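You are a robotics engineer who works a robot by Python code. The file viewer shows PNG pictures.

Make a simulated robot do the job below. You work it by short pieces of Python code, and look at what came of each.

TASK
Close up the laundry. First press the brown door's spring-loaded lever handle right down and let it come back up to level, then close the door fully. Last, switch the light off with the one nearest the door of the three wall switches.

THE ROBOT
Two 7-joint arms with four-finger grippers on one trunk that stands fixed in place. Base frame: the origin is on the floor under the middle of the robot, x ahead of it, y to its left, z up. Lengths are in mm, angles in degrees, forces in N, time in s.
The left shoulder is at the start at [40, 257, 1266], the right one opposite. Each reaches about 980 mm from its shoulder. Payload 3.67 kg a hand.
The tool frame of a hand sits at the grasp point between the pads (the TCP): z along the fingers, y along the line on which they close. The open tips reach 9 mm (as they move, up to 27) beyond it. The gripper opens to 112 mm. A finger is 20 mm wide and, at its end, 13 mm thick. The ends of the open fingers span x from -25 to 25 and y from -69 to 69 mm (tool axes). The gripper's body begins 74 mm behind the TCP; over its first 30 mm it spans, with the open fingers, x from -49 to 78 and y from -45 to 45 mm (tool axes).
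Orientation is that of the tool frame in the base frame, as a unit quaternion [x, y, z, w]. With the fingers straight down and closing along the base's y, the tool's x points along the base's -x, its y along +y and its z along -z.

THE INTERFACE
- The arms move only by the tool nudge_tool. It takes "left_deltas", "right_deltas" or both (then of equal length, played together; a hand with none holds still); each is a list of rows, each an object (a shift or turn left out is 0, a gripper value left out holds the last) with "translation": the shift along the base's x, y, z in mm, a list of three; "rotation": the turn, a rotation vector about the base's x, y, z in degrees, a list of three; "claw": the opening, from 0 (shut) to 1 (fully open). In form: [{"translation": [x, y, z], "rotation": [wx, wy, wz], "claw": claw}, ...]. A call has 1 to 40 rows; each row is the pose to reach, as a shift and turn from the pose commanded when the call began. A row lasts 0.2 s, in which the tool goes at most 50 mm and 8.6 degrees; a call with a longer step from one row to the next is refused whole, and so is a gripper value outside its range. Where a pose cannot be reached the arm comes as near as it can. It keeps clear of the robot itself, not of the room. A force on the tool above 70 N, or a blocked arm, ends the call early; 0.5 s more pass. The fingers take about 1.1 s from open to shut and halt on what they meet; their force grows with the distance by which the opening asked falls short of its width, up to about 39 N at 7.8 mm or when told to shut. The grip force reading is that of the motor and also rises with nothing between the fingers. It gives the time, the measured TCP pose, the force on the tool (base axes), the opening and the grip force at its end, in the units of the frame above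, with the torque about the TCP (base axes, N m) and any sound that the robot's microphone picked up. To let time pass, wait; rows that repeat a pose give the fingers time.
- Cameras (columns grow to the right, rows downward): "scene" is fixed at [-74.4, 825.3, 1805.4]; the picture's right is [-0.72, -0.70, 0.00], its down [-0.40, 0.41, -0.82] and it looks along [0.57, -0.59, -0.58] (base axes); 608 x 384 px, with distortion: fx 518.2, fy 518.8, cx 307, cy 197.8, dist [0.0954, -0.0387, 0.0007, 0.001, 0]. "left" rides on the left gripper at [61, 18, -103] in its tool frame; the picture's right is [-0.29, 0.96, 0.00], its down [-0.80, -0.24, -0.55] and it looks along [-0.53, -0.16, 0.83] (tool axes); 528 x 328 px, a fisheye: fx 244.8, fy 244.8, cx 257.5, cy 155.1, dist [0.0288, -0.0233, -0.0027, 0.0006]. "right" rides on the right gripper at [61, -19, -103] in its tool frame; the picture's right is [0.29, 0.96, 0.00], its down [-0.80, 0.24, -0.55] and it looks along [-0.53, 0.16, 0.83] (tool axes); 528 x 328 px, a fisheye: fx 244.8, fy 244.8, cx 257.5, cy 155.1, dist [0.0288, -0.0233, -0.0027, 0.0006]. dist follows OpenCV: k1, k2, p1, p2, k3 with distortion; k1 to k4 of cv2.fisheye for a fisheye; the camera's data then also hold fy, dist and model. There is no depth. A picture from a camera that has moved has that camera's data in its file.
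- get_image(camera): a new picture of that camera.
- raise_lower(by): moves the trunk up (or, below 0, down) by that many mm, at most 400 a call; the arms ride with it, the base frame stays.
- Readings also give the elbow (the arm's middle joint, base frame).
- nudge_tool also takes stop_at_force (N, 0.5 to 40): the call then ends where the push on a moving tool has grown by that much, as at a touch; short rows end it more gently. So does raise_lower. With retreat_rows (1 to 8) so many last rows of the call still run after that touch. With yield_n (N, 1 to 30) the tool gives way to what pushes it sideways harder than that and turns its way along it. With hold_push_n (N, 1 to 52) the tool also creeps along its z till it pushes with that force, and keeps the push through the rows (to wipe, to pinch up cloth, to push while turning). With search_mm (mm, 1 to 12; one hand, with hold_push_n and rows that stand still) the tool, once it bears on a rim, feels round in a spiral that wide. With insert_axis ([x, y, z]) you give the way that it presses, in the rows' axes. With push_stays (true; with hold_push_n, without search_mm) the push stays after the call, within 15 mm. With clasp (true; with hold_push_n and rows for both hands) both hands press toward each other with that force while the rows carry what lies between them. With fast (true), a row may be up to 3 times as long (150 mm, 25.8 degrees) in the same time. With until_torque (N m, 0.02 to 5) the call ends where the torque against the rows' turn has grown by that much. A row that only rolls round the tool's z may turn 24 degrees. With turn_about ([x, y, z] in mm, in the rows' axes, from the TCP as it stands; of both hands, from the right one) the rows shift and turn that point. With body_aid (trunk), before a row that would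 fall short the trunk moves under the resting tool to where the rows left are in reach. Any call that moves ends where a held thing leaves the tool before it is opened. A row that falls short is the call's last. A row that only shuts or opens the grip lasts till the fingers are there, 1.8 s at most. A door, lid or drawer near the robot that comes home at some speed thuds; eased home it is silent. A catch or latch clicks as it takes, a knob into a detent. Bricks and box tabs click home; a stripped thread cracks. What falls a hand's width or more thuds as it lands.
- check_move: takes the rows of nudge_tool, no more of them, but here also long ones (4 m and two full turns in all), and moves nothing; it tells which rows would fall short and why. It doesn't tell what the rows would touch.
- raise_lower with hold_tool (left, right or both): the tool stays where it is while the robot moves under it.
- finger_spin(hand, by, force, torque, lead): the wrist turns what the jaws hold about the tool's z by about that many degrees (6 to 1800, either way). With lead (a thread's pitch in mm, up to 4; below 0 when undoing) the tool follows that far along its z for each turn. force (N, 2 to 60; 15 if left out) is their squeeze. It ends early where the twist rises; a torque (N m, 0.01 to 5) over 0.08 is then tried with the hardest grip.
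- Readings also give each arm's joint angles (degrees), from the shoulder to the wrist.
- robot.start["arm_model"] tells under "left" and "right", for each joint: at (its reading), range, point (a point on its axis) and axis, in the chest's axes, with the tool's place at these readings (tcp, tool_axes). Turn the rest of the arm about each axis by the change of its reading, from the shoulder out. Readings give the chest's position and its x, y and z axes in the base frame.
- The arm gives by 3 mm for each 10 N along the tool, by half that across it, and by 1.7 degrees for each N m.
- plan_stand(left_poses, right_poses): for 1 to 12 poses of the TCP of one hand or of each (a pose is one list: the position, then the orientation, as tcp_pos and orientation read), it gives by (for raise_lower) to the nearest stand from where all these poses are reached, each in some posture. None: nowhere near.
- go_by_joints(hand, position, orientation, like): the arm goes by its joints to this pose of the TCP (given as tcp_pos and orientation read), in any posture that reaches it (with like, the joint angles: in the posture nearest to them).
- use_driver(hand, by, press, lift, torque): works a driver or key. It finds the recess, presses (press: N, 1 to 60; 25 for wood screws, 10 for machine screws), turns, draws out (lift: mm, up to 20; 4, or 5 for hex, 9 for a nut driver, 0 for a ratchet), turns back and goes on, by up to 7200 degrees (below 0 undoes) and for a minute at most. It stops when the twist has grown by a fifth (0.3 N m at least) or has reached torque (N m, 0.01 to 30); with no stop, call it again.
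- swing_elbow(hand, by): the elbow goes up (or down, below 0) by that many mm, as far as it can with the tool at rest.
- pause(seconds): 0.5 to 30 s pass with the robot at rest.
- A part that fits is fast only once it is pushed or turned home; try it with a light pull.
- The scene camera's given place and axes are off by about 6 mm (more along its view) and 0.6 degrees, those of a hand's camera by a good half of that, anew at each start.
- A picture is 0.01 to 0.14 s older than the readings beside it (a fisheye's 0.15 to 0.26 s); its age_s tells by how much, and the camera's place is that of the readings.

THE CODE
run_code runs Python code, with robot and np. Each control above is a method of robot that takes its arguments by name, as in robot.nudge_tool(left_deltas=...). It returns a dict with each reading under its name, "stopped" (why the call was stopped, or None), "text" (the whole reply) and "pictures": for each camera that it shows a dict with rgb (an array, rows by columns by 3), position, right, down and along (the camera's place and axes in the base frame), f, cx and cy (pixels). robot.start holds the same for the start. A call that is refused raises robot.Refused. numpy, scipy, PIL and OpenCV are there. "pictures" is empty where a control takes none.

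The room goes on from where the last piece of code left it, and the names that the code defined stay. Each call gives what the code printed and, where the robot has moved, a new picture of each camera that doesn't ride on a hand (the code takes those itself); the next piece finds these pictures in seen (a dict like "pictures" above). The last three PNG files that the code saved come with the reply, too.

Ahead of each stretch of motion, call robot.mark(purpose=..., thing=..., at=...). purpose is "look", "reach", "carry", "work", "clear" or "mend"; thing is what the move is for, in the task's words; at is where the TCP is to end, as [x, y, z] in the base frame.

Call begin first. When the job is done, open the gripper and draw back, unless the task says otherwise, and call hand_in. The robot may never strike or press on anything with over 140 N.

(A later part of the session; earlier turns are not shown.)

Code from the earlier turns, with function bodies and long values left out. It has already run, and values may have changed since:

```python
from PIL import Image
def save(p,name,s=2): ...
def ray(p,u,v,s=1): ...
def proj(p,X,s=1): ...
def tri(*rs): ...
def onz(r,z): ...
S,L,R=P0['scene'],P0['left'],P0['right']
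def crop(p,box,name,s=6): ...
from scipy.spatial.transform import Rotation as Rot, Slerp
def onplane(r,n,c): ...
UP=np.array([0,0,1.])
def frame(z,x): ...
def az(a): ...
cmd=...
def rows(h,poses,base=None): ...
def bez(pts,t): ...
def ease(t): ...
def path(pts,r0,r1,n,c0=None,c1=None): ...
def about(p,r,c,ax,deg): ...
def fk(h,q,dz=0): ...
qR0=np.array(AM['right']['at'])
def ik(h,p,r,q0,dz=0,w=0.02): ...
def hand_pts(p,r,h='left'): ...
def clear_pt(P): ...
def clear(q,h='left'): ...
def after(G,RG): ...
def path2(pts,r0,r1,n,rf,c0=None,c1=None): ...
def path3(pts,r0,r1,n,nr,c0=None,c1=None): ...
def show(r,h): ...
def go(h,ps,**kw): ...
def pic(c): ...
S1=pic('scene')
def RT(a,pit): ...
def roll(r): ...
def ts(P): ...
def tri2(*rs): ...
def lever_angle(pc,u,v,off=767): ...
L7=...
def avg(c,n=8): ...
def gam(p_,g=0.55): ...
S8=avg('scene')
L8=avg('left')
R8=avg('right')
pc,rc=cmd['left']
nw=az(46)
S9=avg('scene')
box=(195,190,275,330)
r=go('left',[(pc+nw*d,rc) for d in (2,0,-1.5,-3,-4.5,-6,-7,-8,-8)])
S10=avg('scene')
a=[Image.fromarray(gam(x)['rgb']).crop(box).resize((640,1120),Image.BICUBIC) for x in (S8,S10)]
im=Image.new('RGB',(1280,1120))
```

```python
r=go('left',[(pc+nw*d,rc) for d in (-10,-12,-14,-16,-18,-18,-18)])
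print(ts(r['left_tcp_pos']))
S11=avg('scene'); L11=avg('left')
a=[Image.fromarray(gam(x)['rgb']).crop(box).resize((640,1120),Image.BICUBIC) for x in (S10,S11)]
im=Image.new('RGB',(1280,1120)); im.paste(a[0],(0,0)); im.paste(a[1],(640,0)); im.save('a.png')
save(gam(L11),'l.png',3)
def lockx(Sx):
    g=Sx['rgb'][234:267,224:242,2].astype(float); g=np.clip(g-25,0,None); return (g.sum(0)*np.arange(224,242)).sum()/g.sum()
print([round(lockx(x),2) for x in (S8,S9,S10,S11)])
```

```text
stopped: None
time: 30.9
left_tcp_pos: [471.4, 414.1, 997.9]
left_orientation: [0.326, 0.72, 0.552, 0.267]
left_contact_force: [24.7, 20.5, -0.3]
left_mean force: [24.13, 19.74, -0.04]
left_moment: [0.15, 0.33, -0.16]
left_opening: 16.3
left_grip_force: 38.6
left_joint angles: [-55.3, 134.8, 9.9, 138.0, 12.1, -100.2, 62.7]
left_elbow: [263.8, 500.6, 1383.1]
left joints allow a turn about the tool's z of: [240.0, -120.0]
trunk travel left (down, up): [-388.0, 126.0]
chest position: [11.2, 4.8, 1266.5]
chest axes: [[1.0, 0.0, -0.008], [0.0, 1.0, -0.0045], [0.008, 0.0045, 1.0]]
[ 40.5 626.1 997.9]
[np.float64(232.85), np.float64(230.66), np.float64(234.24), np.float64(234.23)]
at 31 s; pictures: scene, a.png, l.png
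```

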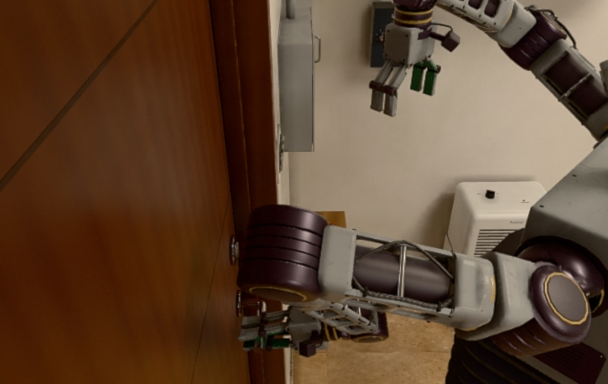

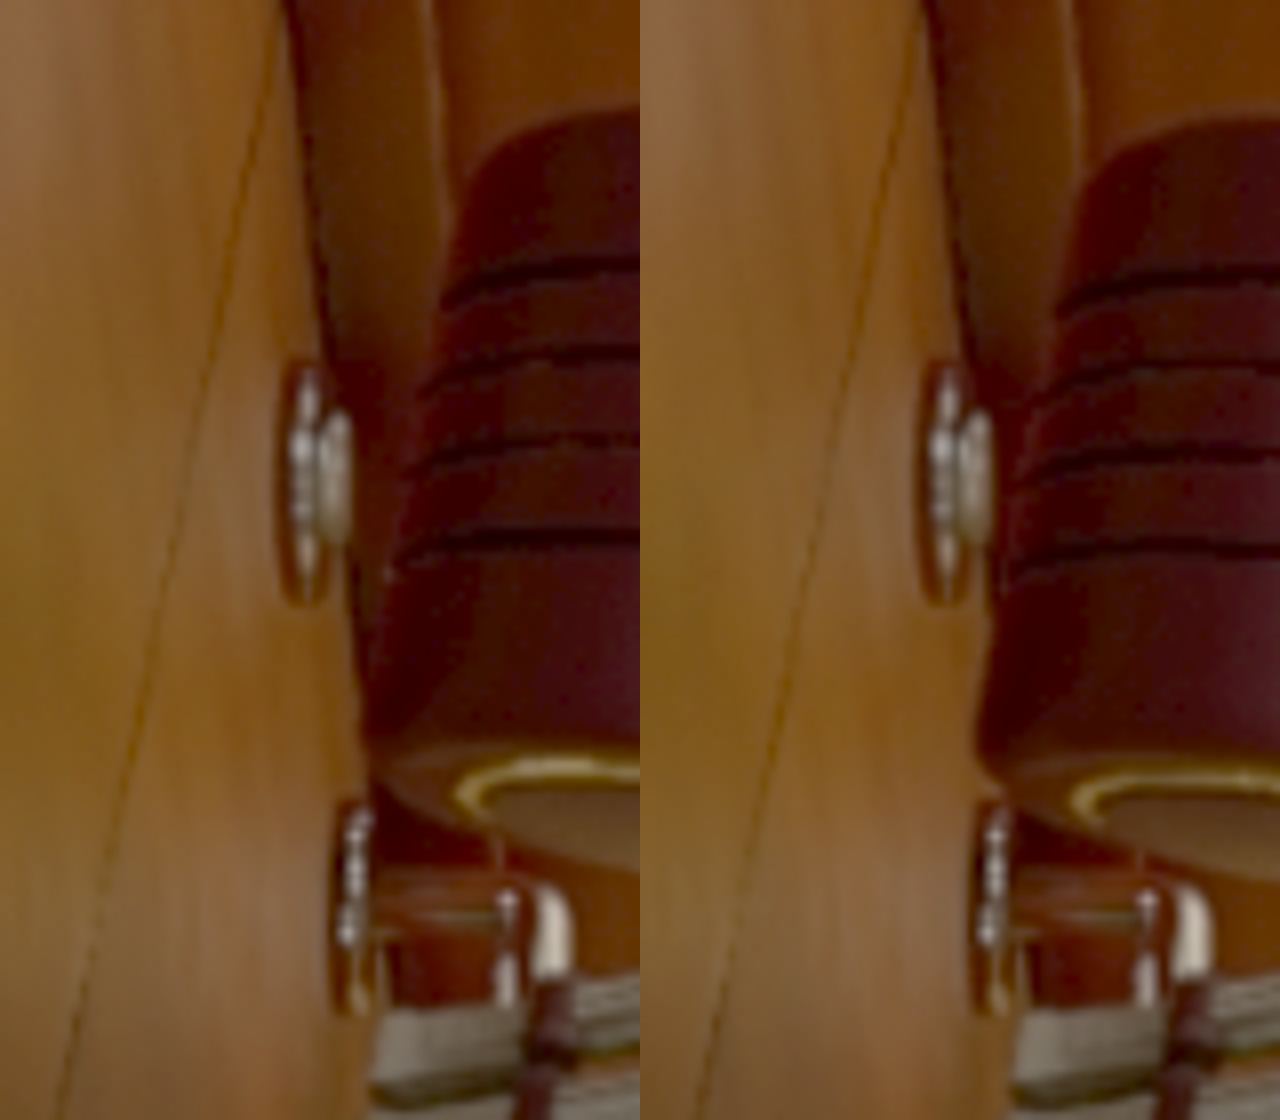

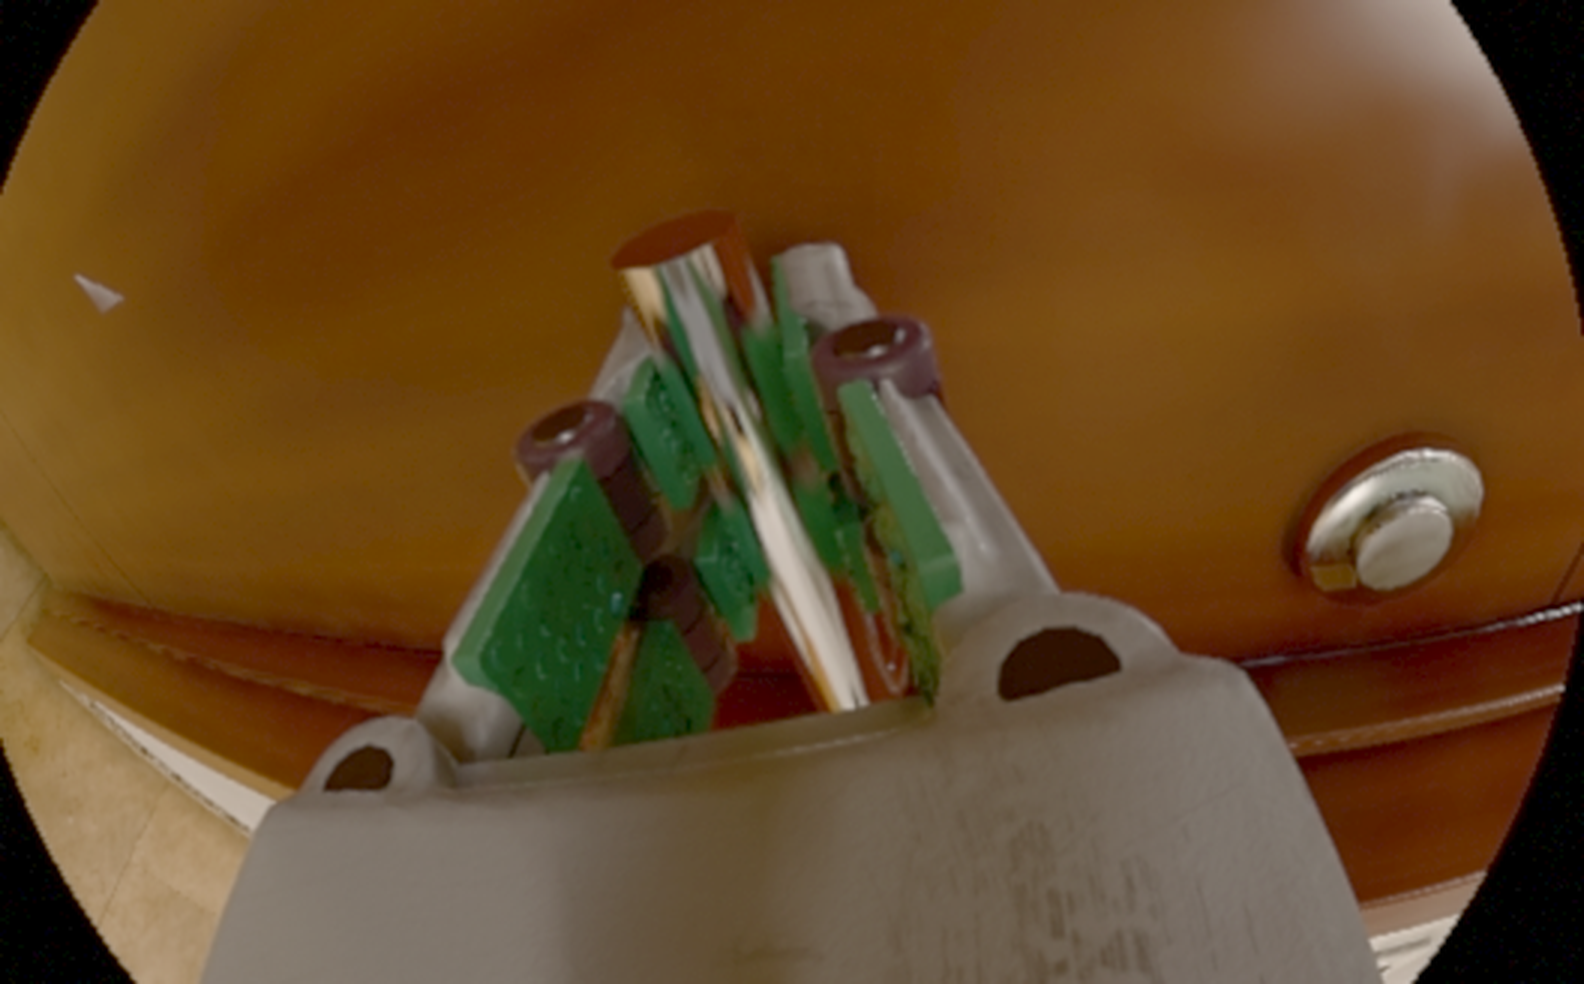

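```python
pb=pc+nw*-5; zc=rc.apply([0,0,1]); lw=az(136)
for back,side,dz,yaw,pit in [(70,0,0,0,0),(70,60,0,0,0),(70,60,-50,0,0),(80,60,-60,10,5),(80,100,0,0,0),(80,120,-40,0,5),(80,150,0,10,10),(90,0,-80,0,15),(90,40,-100,0,20),(90,0,0,25,0),(90,0,0,25,15),(90,0,-60,20,20)]:
    pe=pb-nw*back+lw*side+UP*dz; re=Rot.from_rotvec(UP*np.radians(yaw))*Rot.from_rotvec(lw*np.radians(pit))*rc
    ps=path3([pb,pb-zc*50+lw*side*0.3,pe],rc,re,9,9)
    print((back,side,dz,yaw,pit),re.apply([0,0,100]),robot.check_move(left_deltas=rows('left',ps))['text'][:150])
```

```text
(70, 0, 0, 0, 0) [ 74.  62. -26.] every row is in reach
(70, 60, 0, 0, 0) [ 74.  62. -26.] left hand would fall short: row 5, 6, 7, 8, 9 (row 5: joint 4 at its end (1 is at the shoulder); short by 7.0 mm and 0.0 degrees; the last pose is in 
(70, 60, -50, 0, 0) [ 74.  62. -26.] left hand would fall short: row 9 (row 9: joint 1, 2, 4 at its end (1 is at the shoulder); short by 10.0 mm and 0.0 degrees; another posture of the ar
(80, 60, -60, 10, 5) [ 60.7  71.7 -34.2] left hand would fall short: row 9 (row 9: joint 1, 2 at its end (1 is at the shoulder); short by 13.0 mm and 1.0 degrees; another posture of the arm r
(80, 100, 0, 0, 0) [ 74.  62. -26.] left hand would fall short: row 4, 5, 6, 7, 8, 9 (row 4: joint 4 at its end (1 is at the shoulder); short by 4.0 mm and 0.0 degrees; the last pose is 
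(80, 120, -40, 0, 5) [ 72.2  60.1 -34.2] left hand would fall short: row 4, 5, 6, 7, 8, 9 (row 4: joint 4 at its end (1 is at the shoulder); short by 8.0 mm and 0.0 degrees; the last pose is 
(80, 150, 0, 10, 10) [ 58.8  69.  -42.3] left hand would fall short: row 4, 5, 6, 7, 8, 9 (row 4: joint 4 at its end (1 is at the shoulder); short by 16.0 mm and 1.0 degrees; the last pose is
(90, 0, -80, 0, 15) [ 67.1  54.8 -49.9] every row is in reach
(90, 40, -100, 0, 20) [ 63.8  51.4 -57.3] every row is in reach
(90, 0, 0, 25, 0) [ 40.9  87.5 -26. ] left hand would fall short: row 8, 9 (row 8: joint 1, 2, 6 at its end (1 is at the shoulder); short by 11.0 mm and 3.0 degrees; another posture of the
(90, 0, 0, 25, 15) [ 37.6  78.  -49.9] every row is in reach
(90, 0, -60, 20, 20) [ 42.4  70.2 -57.3] every row is in reach
at 31 s; pictures: scene
```

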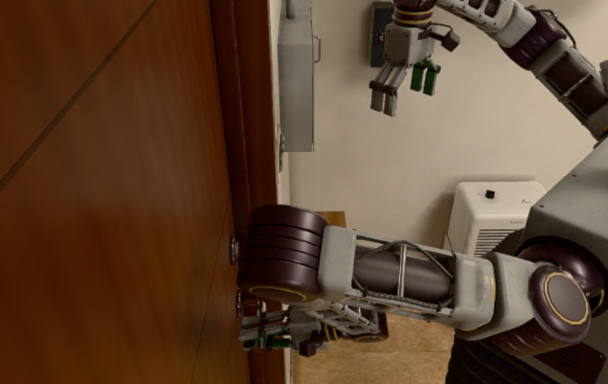

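```python
pe=pb-nw*95+UP*-40; re=Rot.from_rotvec(UP*np.radians(15))*Rot.from_rotvec(lw*np.radians(18))*rc
ret=path3([pb,pb-zc*35,pb-zc*75,pe],rc,re,11,11,0.5,1)
bar=pc-nw*8
for p_,r_,c_ in ret: print(r_.inv().apply(bar-p_),round(c_*56))
rel=[(pc+nw*d,rc,0) for d in(-13,-8,-5)]+[(pb,rc,0.5)]
c=robot.check_move(left_deltas=rows('left',rel+ret))['text']; print(c)
if c=='every row is in reach':
    robot.mark(purpose='clear',thing="the brown door's lever handle",at=[float(v) for v in pe])
    r=go('left',rel+ret)
    S12=avg('scene'); L12=pic('left'); save(gam(L12),'l.png',3); print(lockx(S12))
    R12=avg('right',16); crop(R12,(215,185,320,260),'r.png',12); crop(S12,(262,110,302,200),'c.png',12)
```

```text
[-0.3 -0.7  3.2] 30
[-0.7 -0.1 11.4] 32
[-1.5  1.5 21.2] 34
[-2.8  4.8 31.8] 37
[-4.6 10.4 42. ] 40
[-6.8 18.6 50.7] 44
[-9.3 29.5 57. ] 47
[-11.8  42.7  60.3] 50
[-14.2  57.   60.5] 52
[-16.3  70.7  58.2] 54
[-18.1  82.1  54.7] 56
every row is in reach
stopped: None
time: 34.8
left_tcp_pos: [402.9, 343.5, 959.7]
left_orientation: [0.238, 0.842, 0.455, 0.165]
left_contact_force: [0.2, -0.8, -0.5]
left_moment: [0.07, 0.01, 0.02]
left_opening: 111.9
left_grip_force: 0.1
left_joint angles: [-65.4, 136.9, 28.8, 140.6, 40.5, -102.5, 72.3]
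left_elbow: [292.5, 486.4, 1349.0]
left joints allow a turn about the tool's z of: [250.0, -100.0]
trunk travel left (down, up): [-388.0, 126.0]
chest position: [5.7, 1.6, 1264.7]
chest axes: [[1.0, 0.0, -0.0043], [0.0, 1.0, -0.0012], [0.0043, 0.0012, 1.0]]
234.2230603448276
at 35 s; pictures: scene, l.png, r.png, c.png
```

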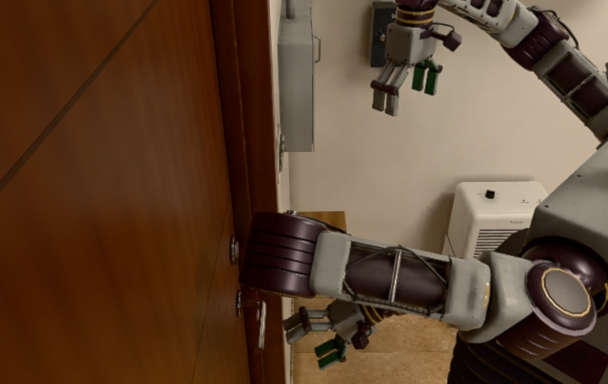

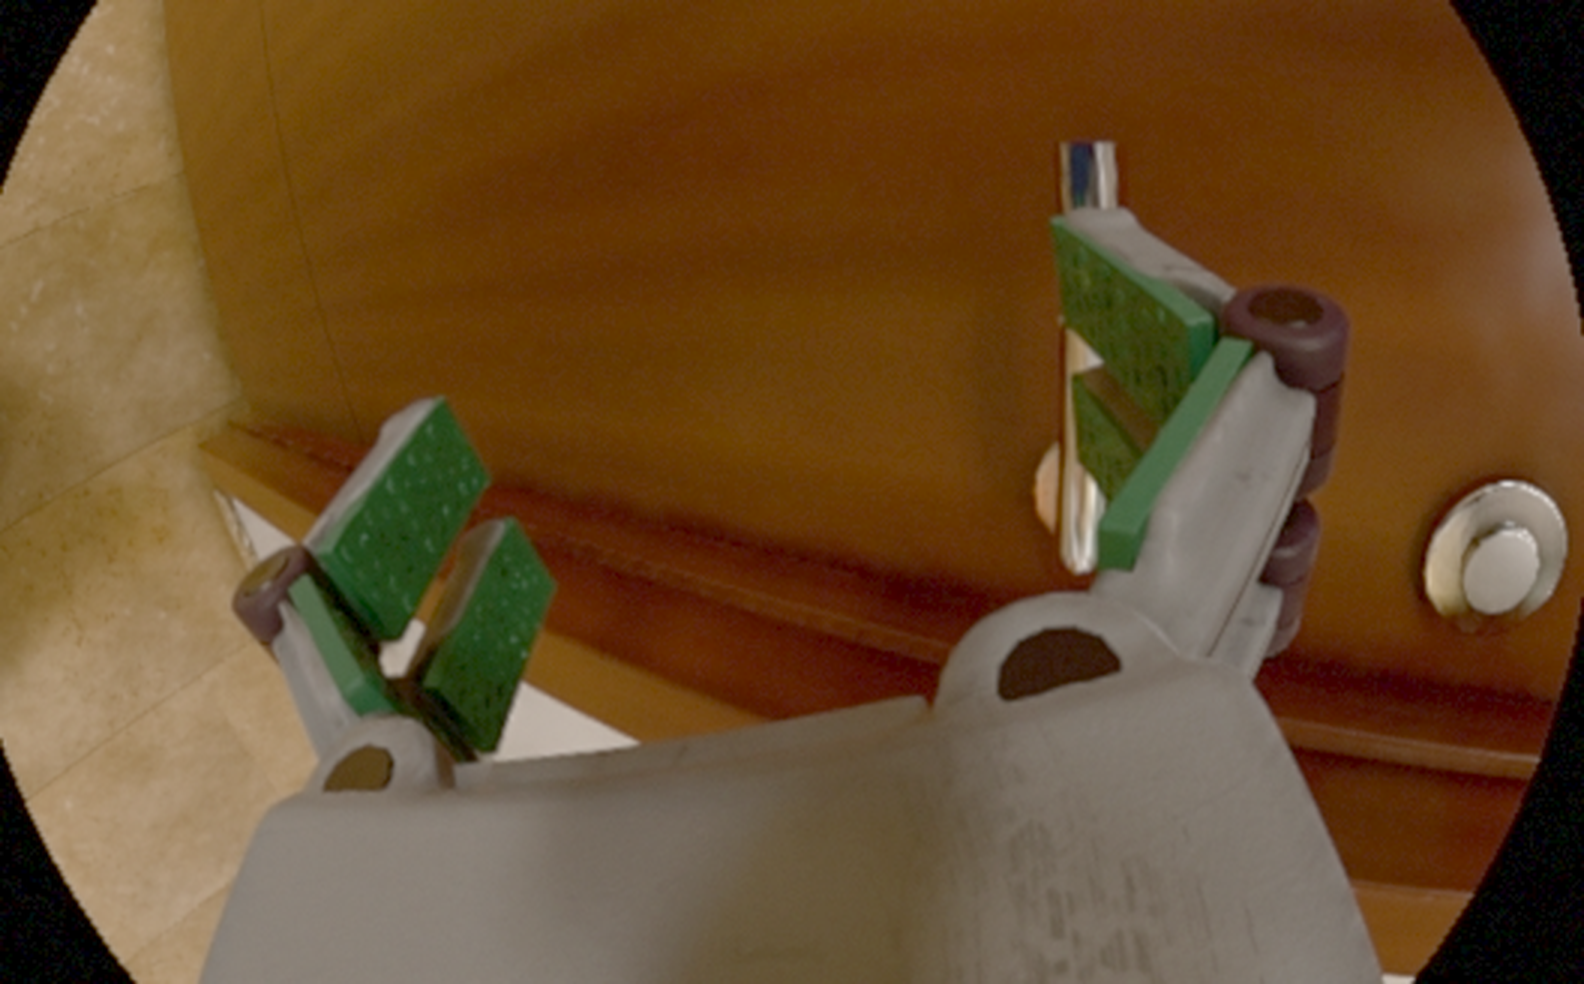

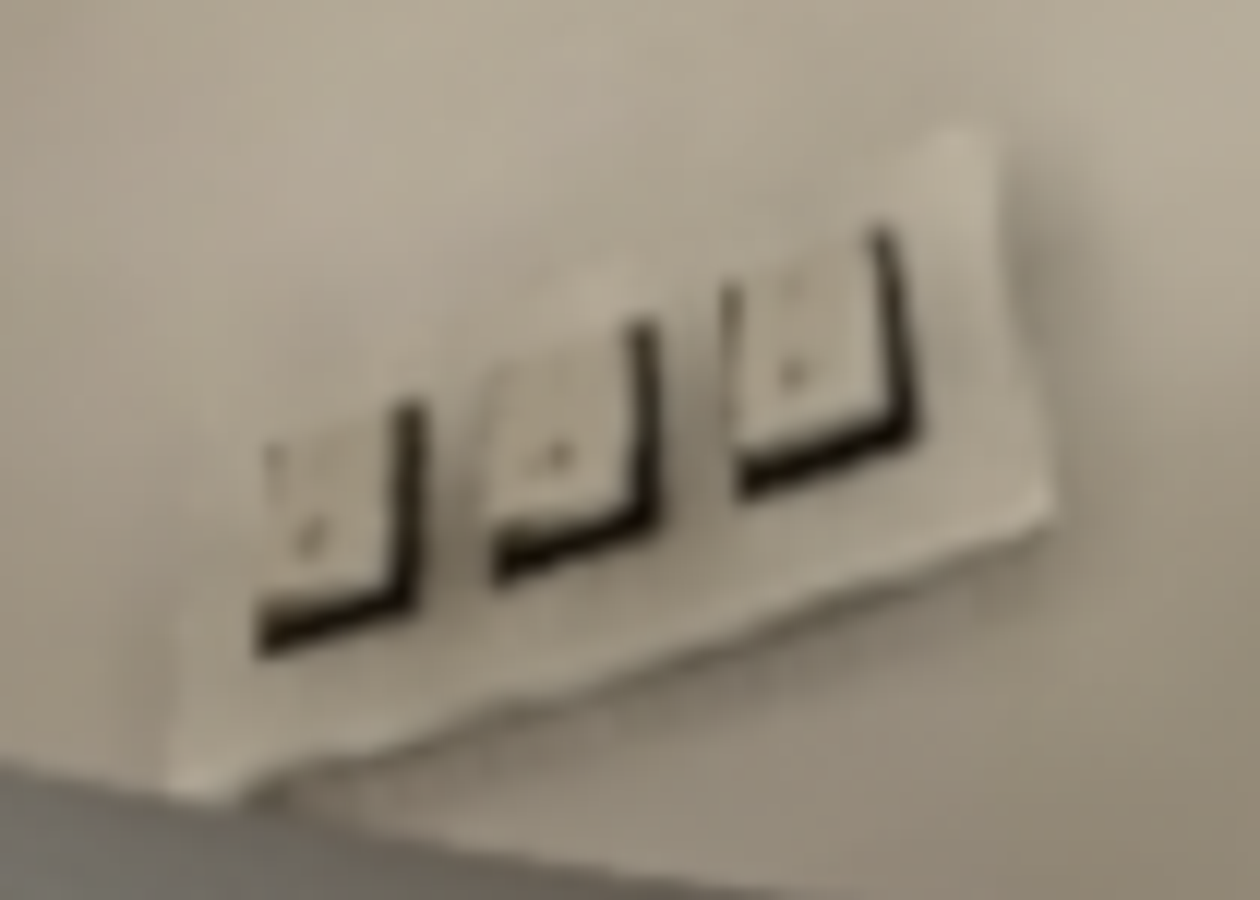

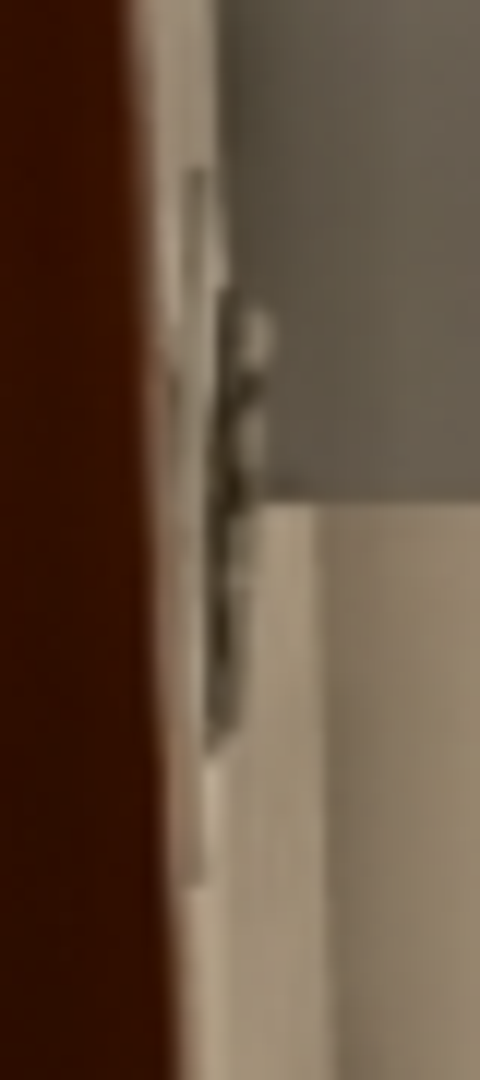

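```python
def cr(pc_,x0,y0,s,u,v): return ray(pc_,x0+(u+.5)/s-.5,y0+(v+.5)/s-.5)
X,e=tri(cr(S12,262,110,12,203,885),cr(R12,215,185,12,965,125)); print('plate corner',X,ts(X),e)
X,e=tri(cr(S12,262,110,12,208,750),cr(R12,215,185,12,885,225)); print('rocker base low',X,ts(X),e)
X,e=tri(cr(S12,262,110,12,205,170),cr(R12,215,185,12,170,785)); print('plate far top',X,ts(X),e)
for s_ in (575,580,585):
    print(s_,[ts(onplane(cr(R12,215,185,12,u,v),az(45),s_)) for u,v in ((795,372),(797,285),(555,455),(312,537))])
T=onplane(cr(R12,215,185,12,795,372),az(45),578)
pit=30; zs=az(45)*np.cos(np.radians(pit))-UP*np.sin(np.radians(pit)); RS=frame(zs,-UP)
edge=np.array([-24,0,25.])
TP=T-RS.apply(edge); preS=TP-az(45)*60
p0,r0=cmd['right']; print(TP,preS,(RS*r0.inv()).magnitude()*57.3)
psS=path3([p0,[540,60,1240],preS],r0,RS,16,14,1,0.4)
print(robot.check_move(right_deltas=rows('right',psS+[(TP+az(45)*15,RS),(TP-az(45)*120,RS)]))['text'])
q=qR0.copy()
for pp in psS[1::2]+[(TP,RS)]:
    q,e=ik('right',pp[0],pp[1],q); a,b,J=fk('right',q); print(q,round(e,1),ts(J[3]),ts(J[5]),max(ts(x)[1] for x in hand_pts(a,b)).round())
X,e=tri(ray(S,938,455,3),ray(R,492,566,3)); print('cabinet corner',ts(X),e)
```

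```text
plate corner [ 638.   182.2 1165.3] [ 322.3  579.9 1165.3] [1.3, 1.3]
rocker base low [ 646.8  170.4 1183.9] [ 336.9  577.9 1183.9] [3.0, 3.0]
plate far top [ 735.6   86.4 1241.1] [ 459.1  581.3 1241.1] [1.9, 1.9]
575 [array([ 351.6,  575. , 1205.2]), array([ 350. ,  575. , 1188.4]), array([ 390.5,  575. , 1204.7]), array([ 432.3,  575. , 1204.6])]
580 [array([ 353.6,  580. , 1200.3]), array([ 351.9,  580. , 1183.3]), array([ 393.1,  580. , 1199.9]), array([ 435.6,  580. , 1199.8])]
585 [array([ 355.5,  585. , 1195.5]), array([ 353.8,  585. , 1178.1]), array([ 395.7,  585. , 1195. ]), array([ 438.9,  585. , 1194.9])]
[ 634.4  135.5 1194. ] [ 591.9   93.  1194. ] 73.72552407774646
every row is in reach
[ 114.1   15.1  -71.1   89.7  -71.4  109.5 -103.4] 0.0 [ 475.1   25.  1417.7] [ 270.8  324.  1589.5] 419.0
[ 110.9   19.   -72.3   96.9  -79.8  101.4 -109.2] 0.0 [ 494.3   10.8 1397.6] [ 277.   310.8 1550.6] 431.0
[ 106.9   23.4  -74.1  103.9  -89.3   91.8 -114.8] 0.0 [ 513.4   -6.  1372.4] [ 287.6  298.4 1502.9] 447.0
[ 102.5   27.6  -76.4  109.8  -99.6   81.  -120. ] 0.0 [ 529.6  -24.2 1344.5] [ 301.8  287.9 1451. ] 462.0
[  98.    31.3  -78.9  113.8 -110.    69.9 -124.5] 0.0 [ 541.5  -41.5 1316.3] [ 318.2  280.7 1399.8] 475.0
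[  93.5   34.2  -81.1  115.7 -119.8   59.2 -128.4] 0.0 [ 548.8  -55.7 1290.3] [ 334.9  277.3 1353.6] 485.0
[  89.6   36.   -82.6  116.  -127.9   49.8 -131.4] 0.0 [ 552.4  -65.7 1268.5] [ 350.1  277.1 1316.2] 492.0
[  89.    34.8  -83.2  114.1 -128.7   48.9 -131.7] 0.0 [ 550.5  -58.6 1264.6] [ 352.8  287.3 1307.7] 502.0
[  89.4   26.2  -83.8  102.6 -127.5   46.9 -134.7] 0.0 [ 532.5   -8.5 1266.3] [ 352.8  347.3 1307.7] 562.0
cabinet corner [ 606.   498.  1081.5] [1.0, 1.0]
at 35 s; pictures: scene
```

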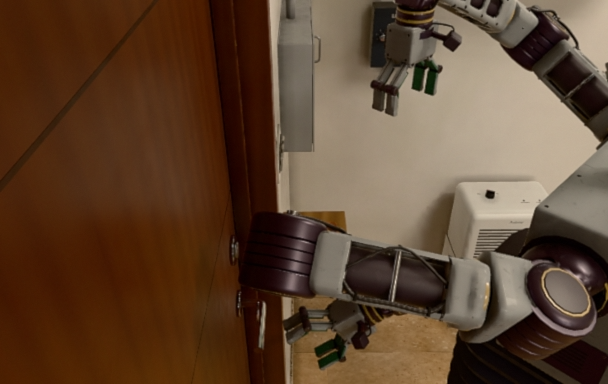

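```python
T=onplane(cr(R12,215,185,12,795,372),az(45),572)
TP=T-RS.apply(edge); preS=TP-az(45)*55
psS=path3([p0,[535,60,1245],preS],r0,RS,16,14,1,0.4)
c=robot.check_move(right_deltas=rows('right',psS+[(TP+az(45)*15,RS)]))['text']; print(c)
if c=='every row is in reach':
    robot.mark(purpose='reach',thing="the wall switch nearest the door",at=[float(v) for v in TP])
    r=go('right',psS)
    R13=avg('right'); S13=avg('scene'); save(R13,'r.png',3); print(proj(R13,T,3))
    u,v=proj(R13,T).round().astype(int); print(u,v); crop(R13,(u-70,v-55,u+50,v+35),'c.png',10)
```

```text
every row is in reach
stopped: None
time: 39.2
right_tcp_pos: [586.1, 92.0, 1202.4]
right_orientation: [-0.334, 0.799, 0.191, 0.462]
right_contact_force: [0.1, 0.9, -0.7]
right_moment: [-0.01, 0.03, 0.03]
right_opening: 44.1
right_grip_force: 0.1
right_joint angles: [96.4, 35.0, -89.5, 114.9, -127.3, 46.0, -127.4]
right_elbow: [343.7, -431.1, 1297.7]
right joints allow a turn about the tool's z of: [320.0, -120.0]
trunk travel left (down, up): [-388.0, 126.0]
chest position: [5.0, 1.2, 1265.1]
chest axes: [[1.0, 0.0, -0.0043], [0.0, 1.0, -0.0007], [0.0043, 0.0007, 1.0]]
[723.9 452.4]
241 150
at 39 s; pictures: scene, r.png, c.png
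```

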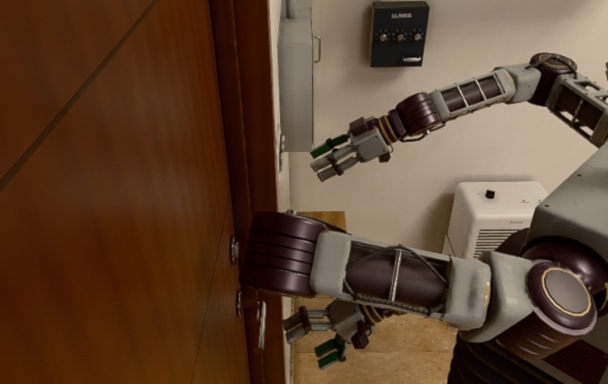

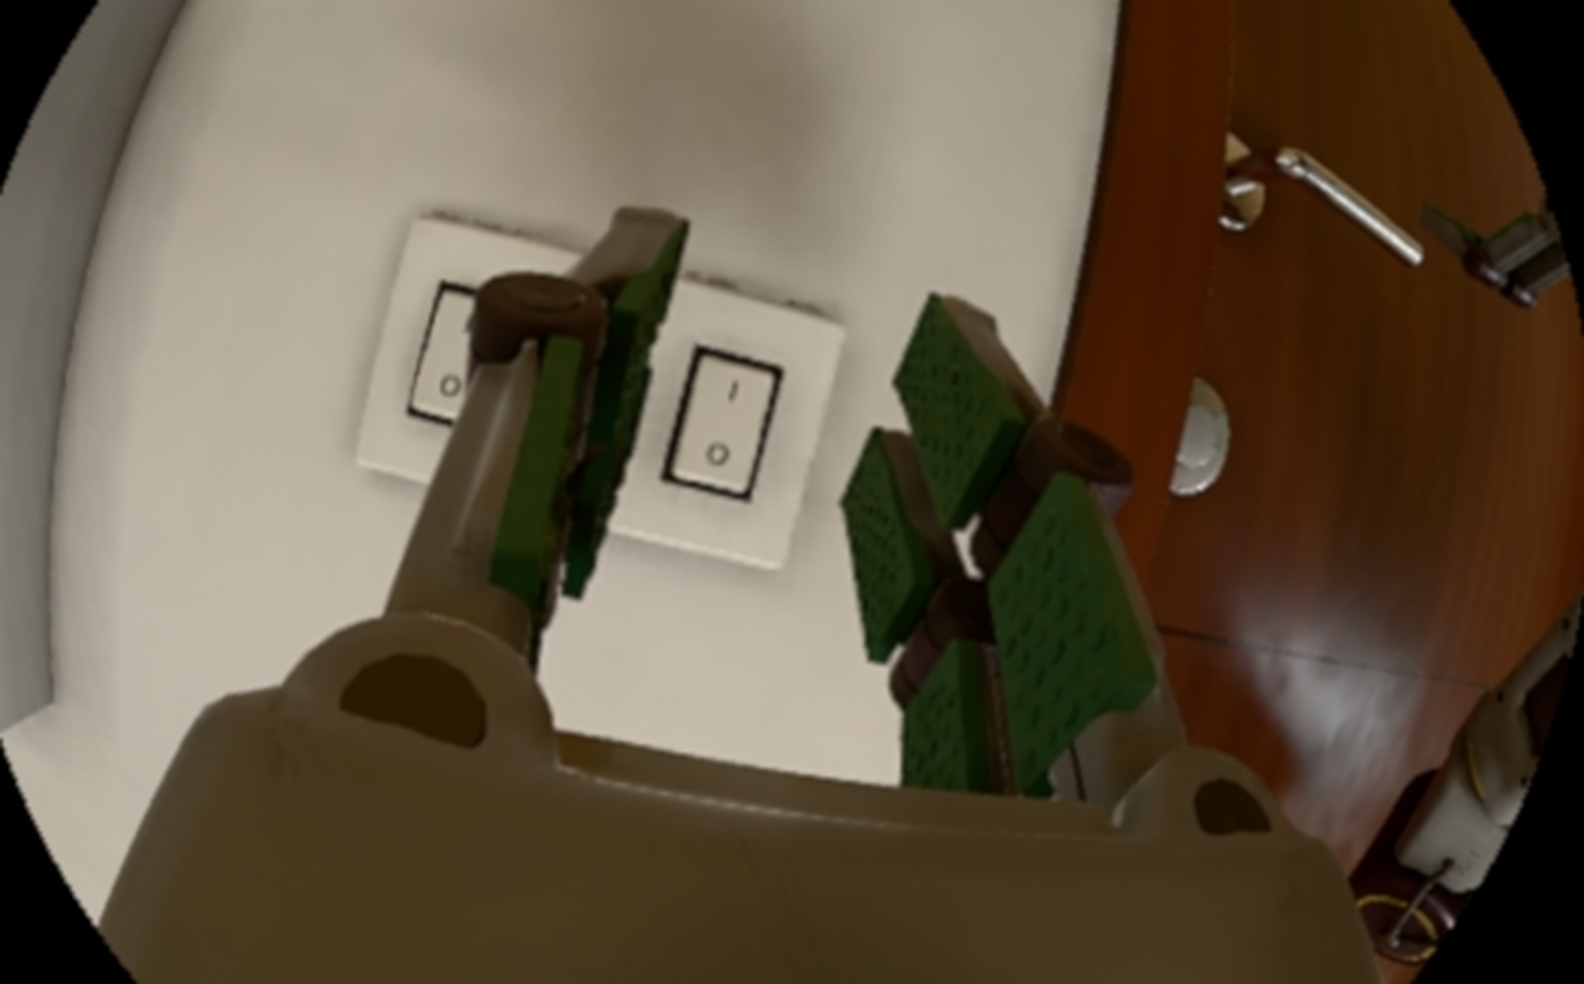

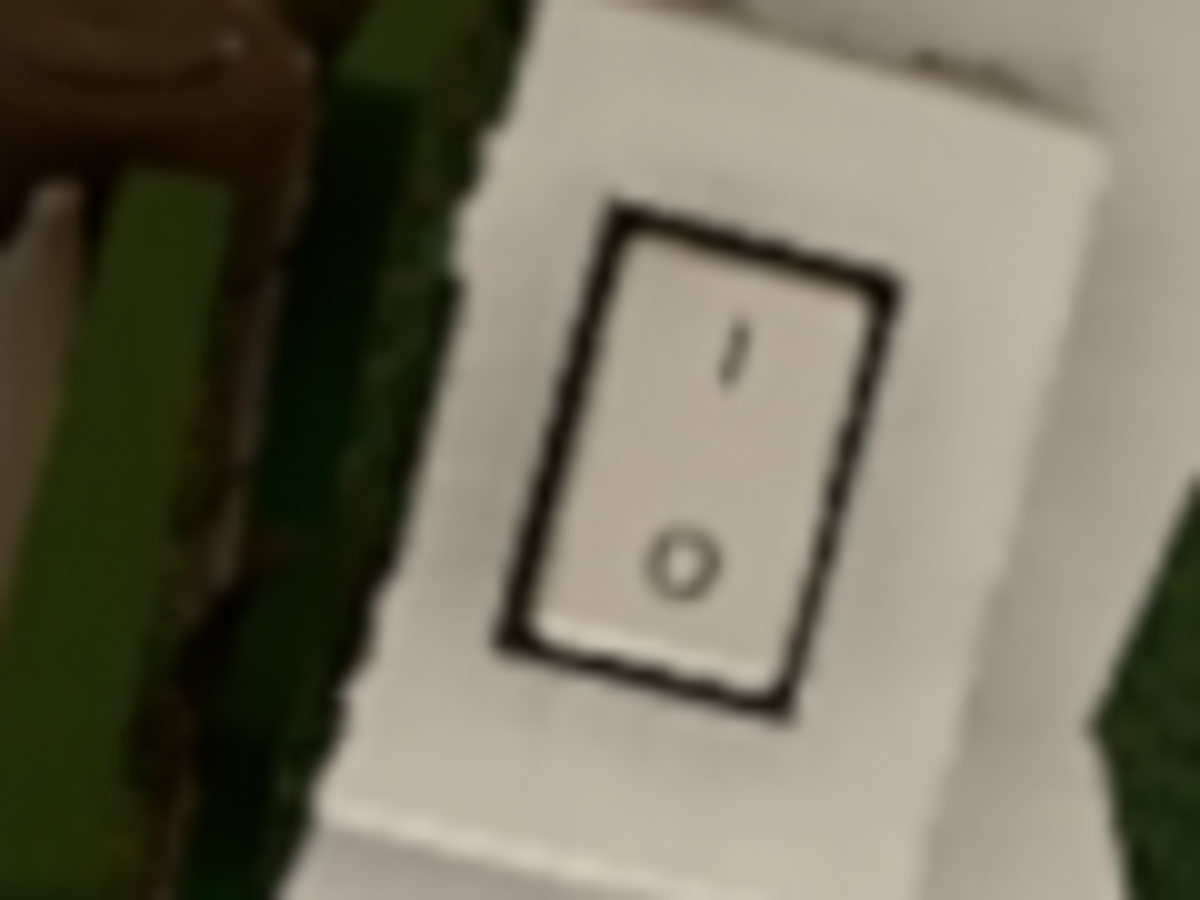

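```python
O,e=tri(cr(R13,171,95,10,682,565),cr(R12,215,185,12,795,372)); print('O',O,ts(O),e)
I_,e=tri(cr(R13,171,95,10,735,350),cr(R12,215,185,12,797,285)); print('I',ts(I_),e)
X,e=tri(cr(R13,171,95,10,790,718),cr(R12,215,185,12,918,440)); print('base top',ts(X),e)
X,e=tri(cr(R13,171,95,10,903,277),cr(R12,215,185,12,888,222)); print('base bot',ts(X),e)
X,e=tri(cr(R13,171,95,10,650,660),cr(R12,215,185,12,805,432)); print('rocker top edge',ts(X),e)
pr=np.array(r['right_tcp_pos']); qr=Rot.from_quat(r['right_orientation'])
for (u,v,y) in ((934,293,22),(876,429,22),(689,221,-22)):
    o,d=ray(R13,u,v,3); o=qr.inv().apply(o-pr); d=qr.inv().apply(d); print(onplane((o,d),[0,1,0],y),onplane((o,d),[0,0,1],25))
```

```text
O [ 652.8  156.  1208.6] [ 351.3  571.9 1208.6] [1.0, 1.0]
I [ 351.1  575.  1189.1] [1.2, 1.2]
base top [ 337.4  581.4 1220.3] [0.9, 0.9]
base bot [ 337.5  579.9 1178.4] [1.3, 1.3]
rocker top edge [ 351.7  574.8 1217.6] [1.0, 1.0]
[26.4 22.  27. ] [27.  21.3 25. ]
[-5.1 22.  27.4] [-3.8 21.2 25. ]
[ 49.5 -22.  -55.8] [ 26.9 -25.3  25. ]
at 39 s; pictures: none, as the robot has not moved
```

```python
pp0=cmd['right'][0].copy(); n45=az(45); tt=az(-45)
robot.mark(purpose='work',thing="the wall switch nearest the door",at=[float(v) for v in pr+n45*61+tt*1.5])
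r=go('right',[(pp0+n45*d+tt*1.5*d/48,RS,c) for d,c in ((5,.25),(14,.05),(25,0),(35,0),(43,0),(48,0))])
if r['right_opening']<5:
    r=go('right',[(pp0+n45*d+tt*1.5,RS,0) for d in np.arange(50,69,2.)],stop_at_force=8)
print(ts(r['right_tcp_pos']))
R14=pic('right'); save(R14,'r.png',3); S14=avg('scene'); crop(S14,(262,110,352,200),'c.png',10)
print(S13['rgb'].mean(),S14['rgb'].mean())
```

```text
stopped: None
time: 40.9
right_tcp_pos: [620.9, 125.4, 1201.4]
right_orientation: [-0.334, 0.801, 0.189, 0.46]
right_contact_force: [0.1, 0.2, -0.1]
right_moment: [-0.02, 0.02, -0.03]
right_opening: 0.1
right_grip_force: 31.7
right_joint angles: [96.2, 28.1, -89.7, 105.7, -125.7, 44.5, -129.9]
right_elbow: [362.0, -394.5, 1302.4]
right joints allow a turn about the tool's z of: [300.0, -120.0]
trunk travel left (down, up): [-388.0, 126.0]
chest position: [5.3, 1.6, 1265.1]
chest axes: [[1.0, 0.0, -0.0045], [0.0, 1.0, -0.0011], [0.0045, 0.0011, 1.0]]
stopped: stopped in row 10 (right hand): the force on the tool changed by as much as was asked; the commanded pose now lies on the row's line, as far along as the tool got
time: 43.5
right_tcp_pos: [632.0, 135.1, 1201.9]
right_orientation: [-0.333, 0.8, 0.19, 0.461]
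right_contact_force: [-2.2, -2.3, 0.0]
right_moment: [0.0, -0.02, -0.04]
right_opening: 0.1
right_grip_force: 32.0
right_joint angles: [96.1, 26.1, -89.8, 102.8, -125.3, 43.8, -130.8]
right_elbow: [368.3, -380.1, 1302.6]
right joints allow a turn about the tool's z of: [290.0, -120.0]
trunk travel left (down, up): [-387.0, 126.0]
chest position: [4.9, 1.0, 1265.1]
chest axes: [[1.0, 0.0001, -0.0042], [-0.0001, 1.0, -0.0005], [0.0042, 0.0005, 1.0]]
heard: click
stopped in row 10 (right hand): the force on the tool changed by as much as was asked; the commanded pose now lies on the row's line, as far along as the tool got
[ 351.4  542.4 1201.9]
69.82723838404605 63.688229566429094
at 43 s; pictures: scene, r.png, c.png
```

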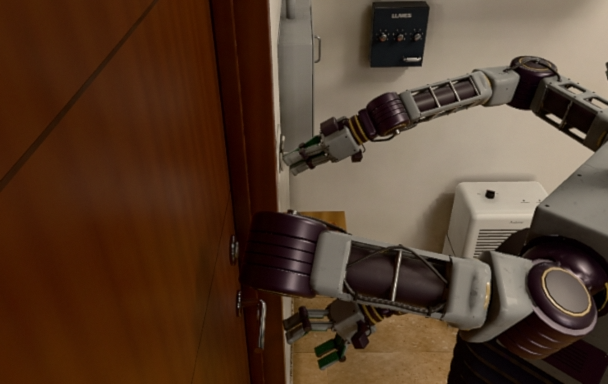

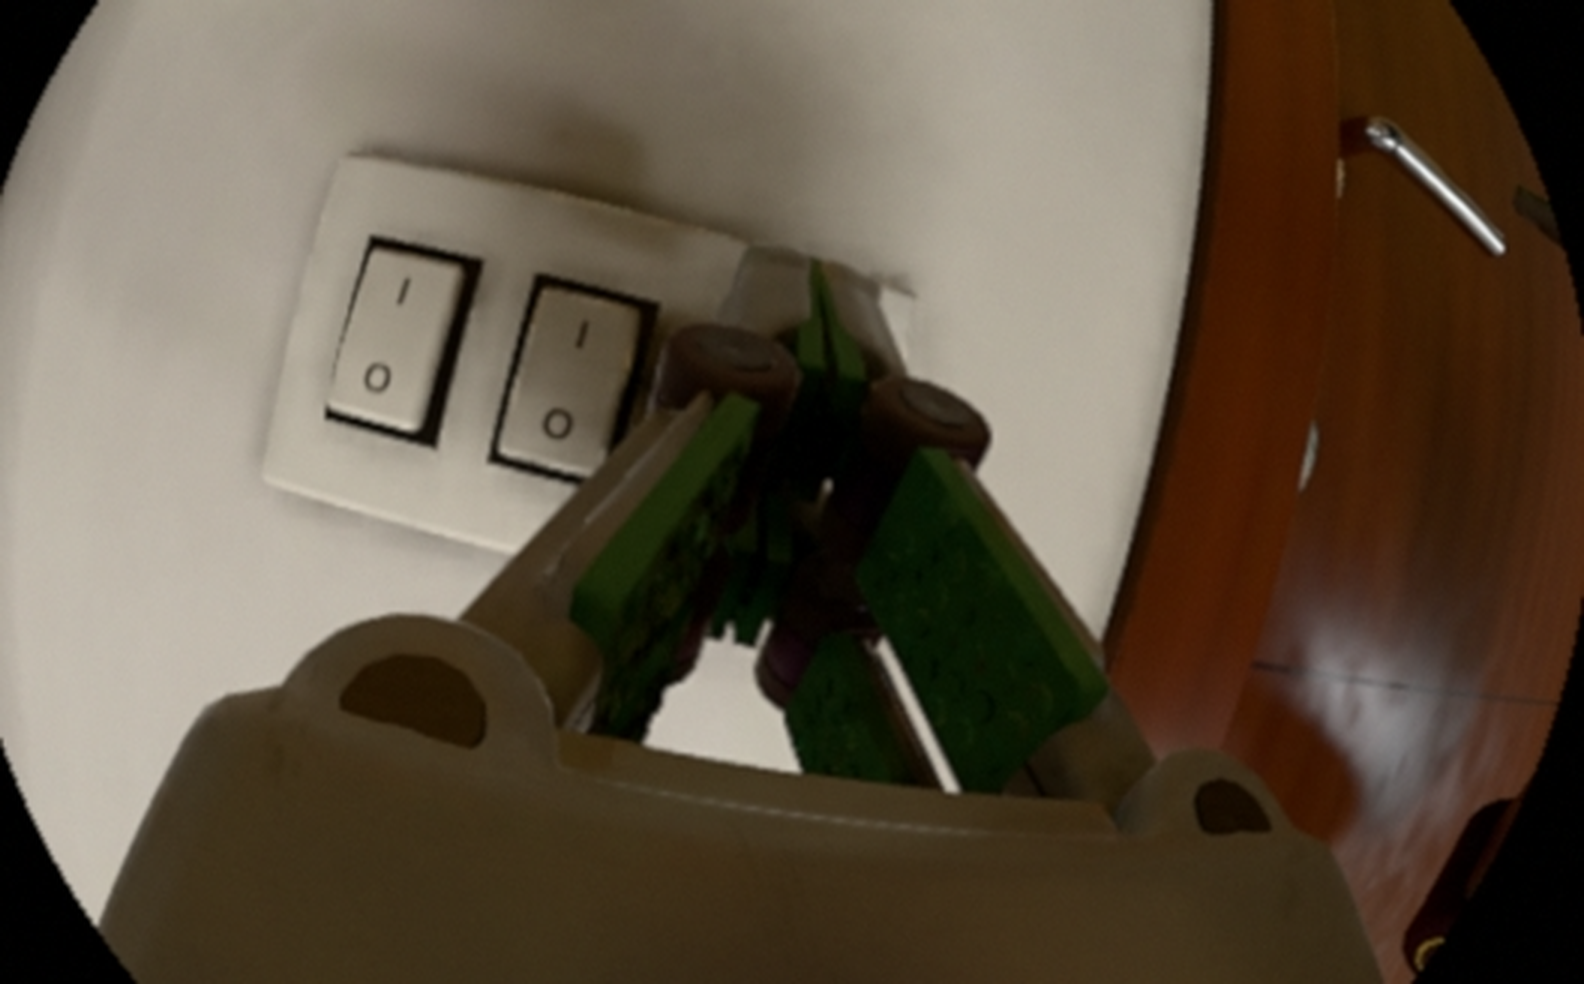

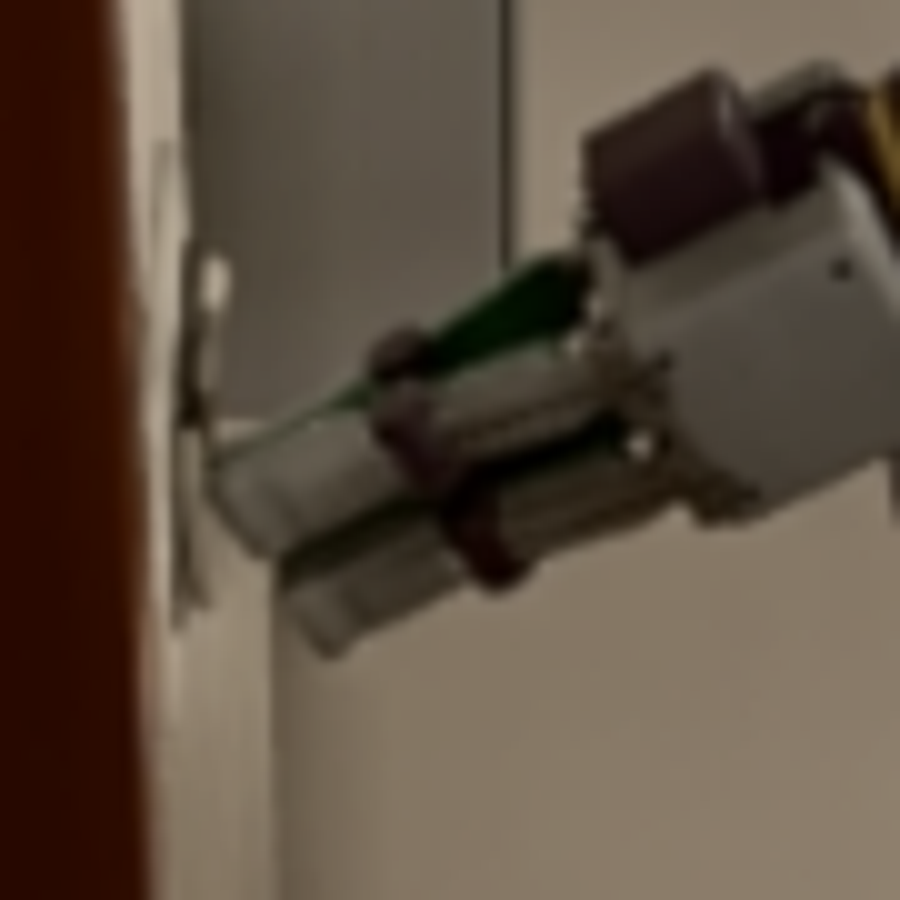

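```python
pq,rq=cmd['right']
ps=[(pq-n45*d,rq,c) for d,c in ((5,0),(16,0),(33,.1),(54,.3),(76,.5),(96,.7),(112,.88),(120,1))]
robot.mark(purpose='clear',thing="the wall switch nearest the door",at=[float(v) for v in ps[-1][0]])
r=go('right',ps)
R15=avg('right'); S15=avg('scene'); save(R15,'r.png',3)
u,v=proj(R15,O).round().astype(int); crop(R15,(u-95,v-60,u+40,v+35),'c.png',10)
bx=(262,110,302,200)
a=[Image.fromarray(gam(x,.7)['rgb']).crop(bx).resize((480,1080),Image.BICUBIC) for x in (S13,S15)]
im=Image.new('RGB',(960,1080)); im.paste(a[0],(0,0)); im.paste(a[1],(480,0)); im.save('a.png')
print(lockx(S15),S15['rgb'].mean())
```

```text
stopped: None
time: 45.5
right_tcp_pos: [547.1, 49.8, 1202.0]
right_orientation: [-0.331, 0.8, 0.192, 0.463]
right_contact_force: [-0.2, -0.4, 0.1]
right_moment: [-0.02, -0.02, 0.01]
right_opening: 112.0
right_grip_force: 0.3
right_joint angles: [95.8, 43.7, -88.4, 124.9, -128.0, 47.3, -126.2]
right_elbow: [315.6, -477.3, 1294.5]
right joints allow a turn about the tool's z of: [360.0, -120.0]
trunk travel left (down, up): [-387.0, 126.0]
chest position: [4.6, 0.7, 1265.1]
chest axes: [[1.0, 0.0, -0.0039], [0.0, 1.0, -0.0003], [0.0039, 0.0003, 1.0]]
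234.0612109115103 64.51485545732821
at 46 s; pictures: scene, r.png, c.png, a.png
```

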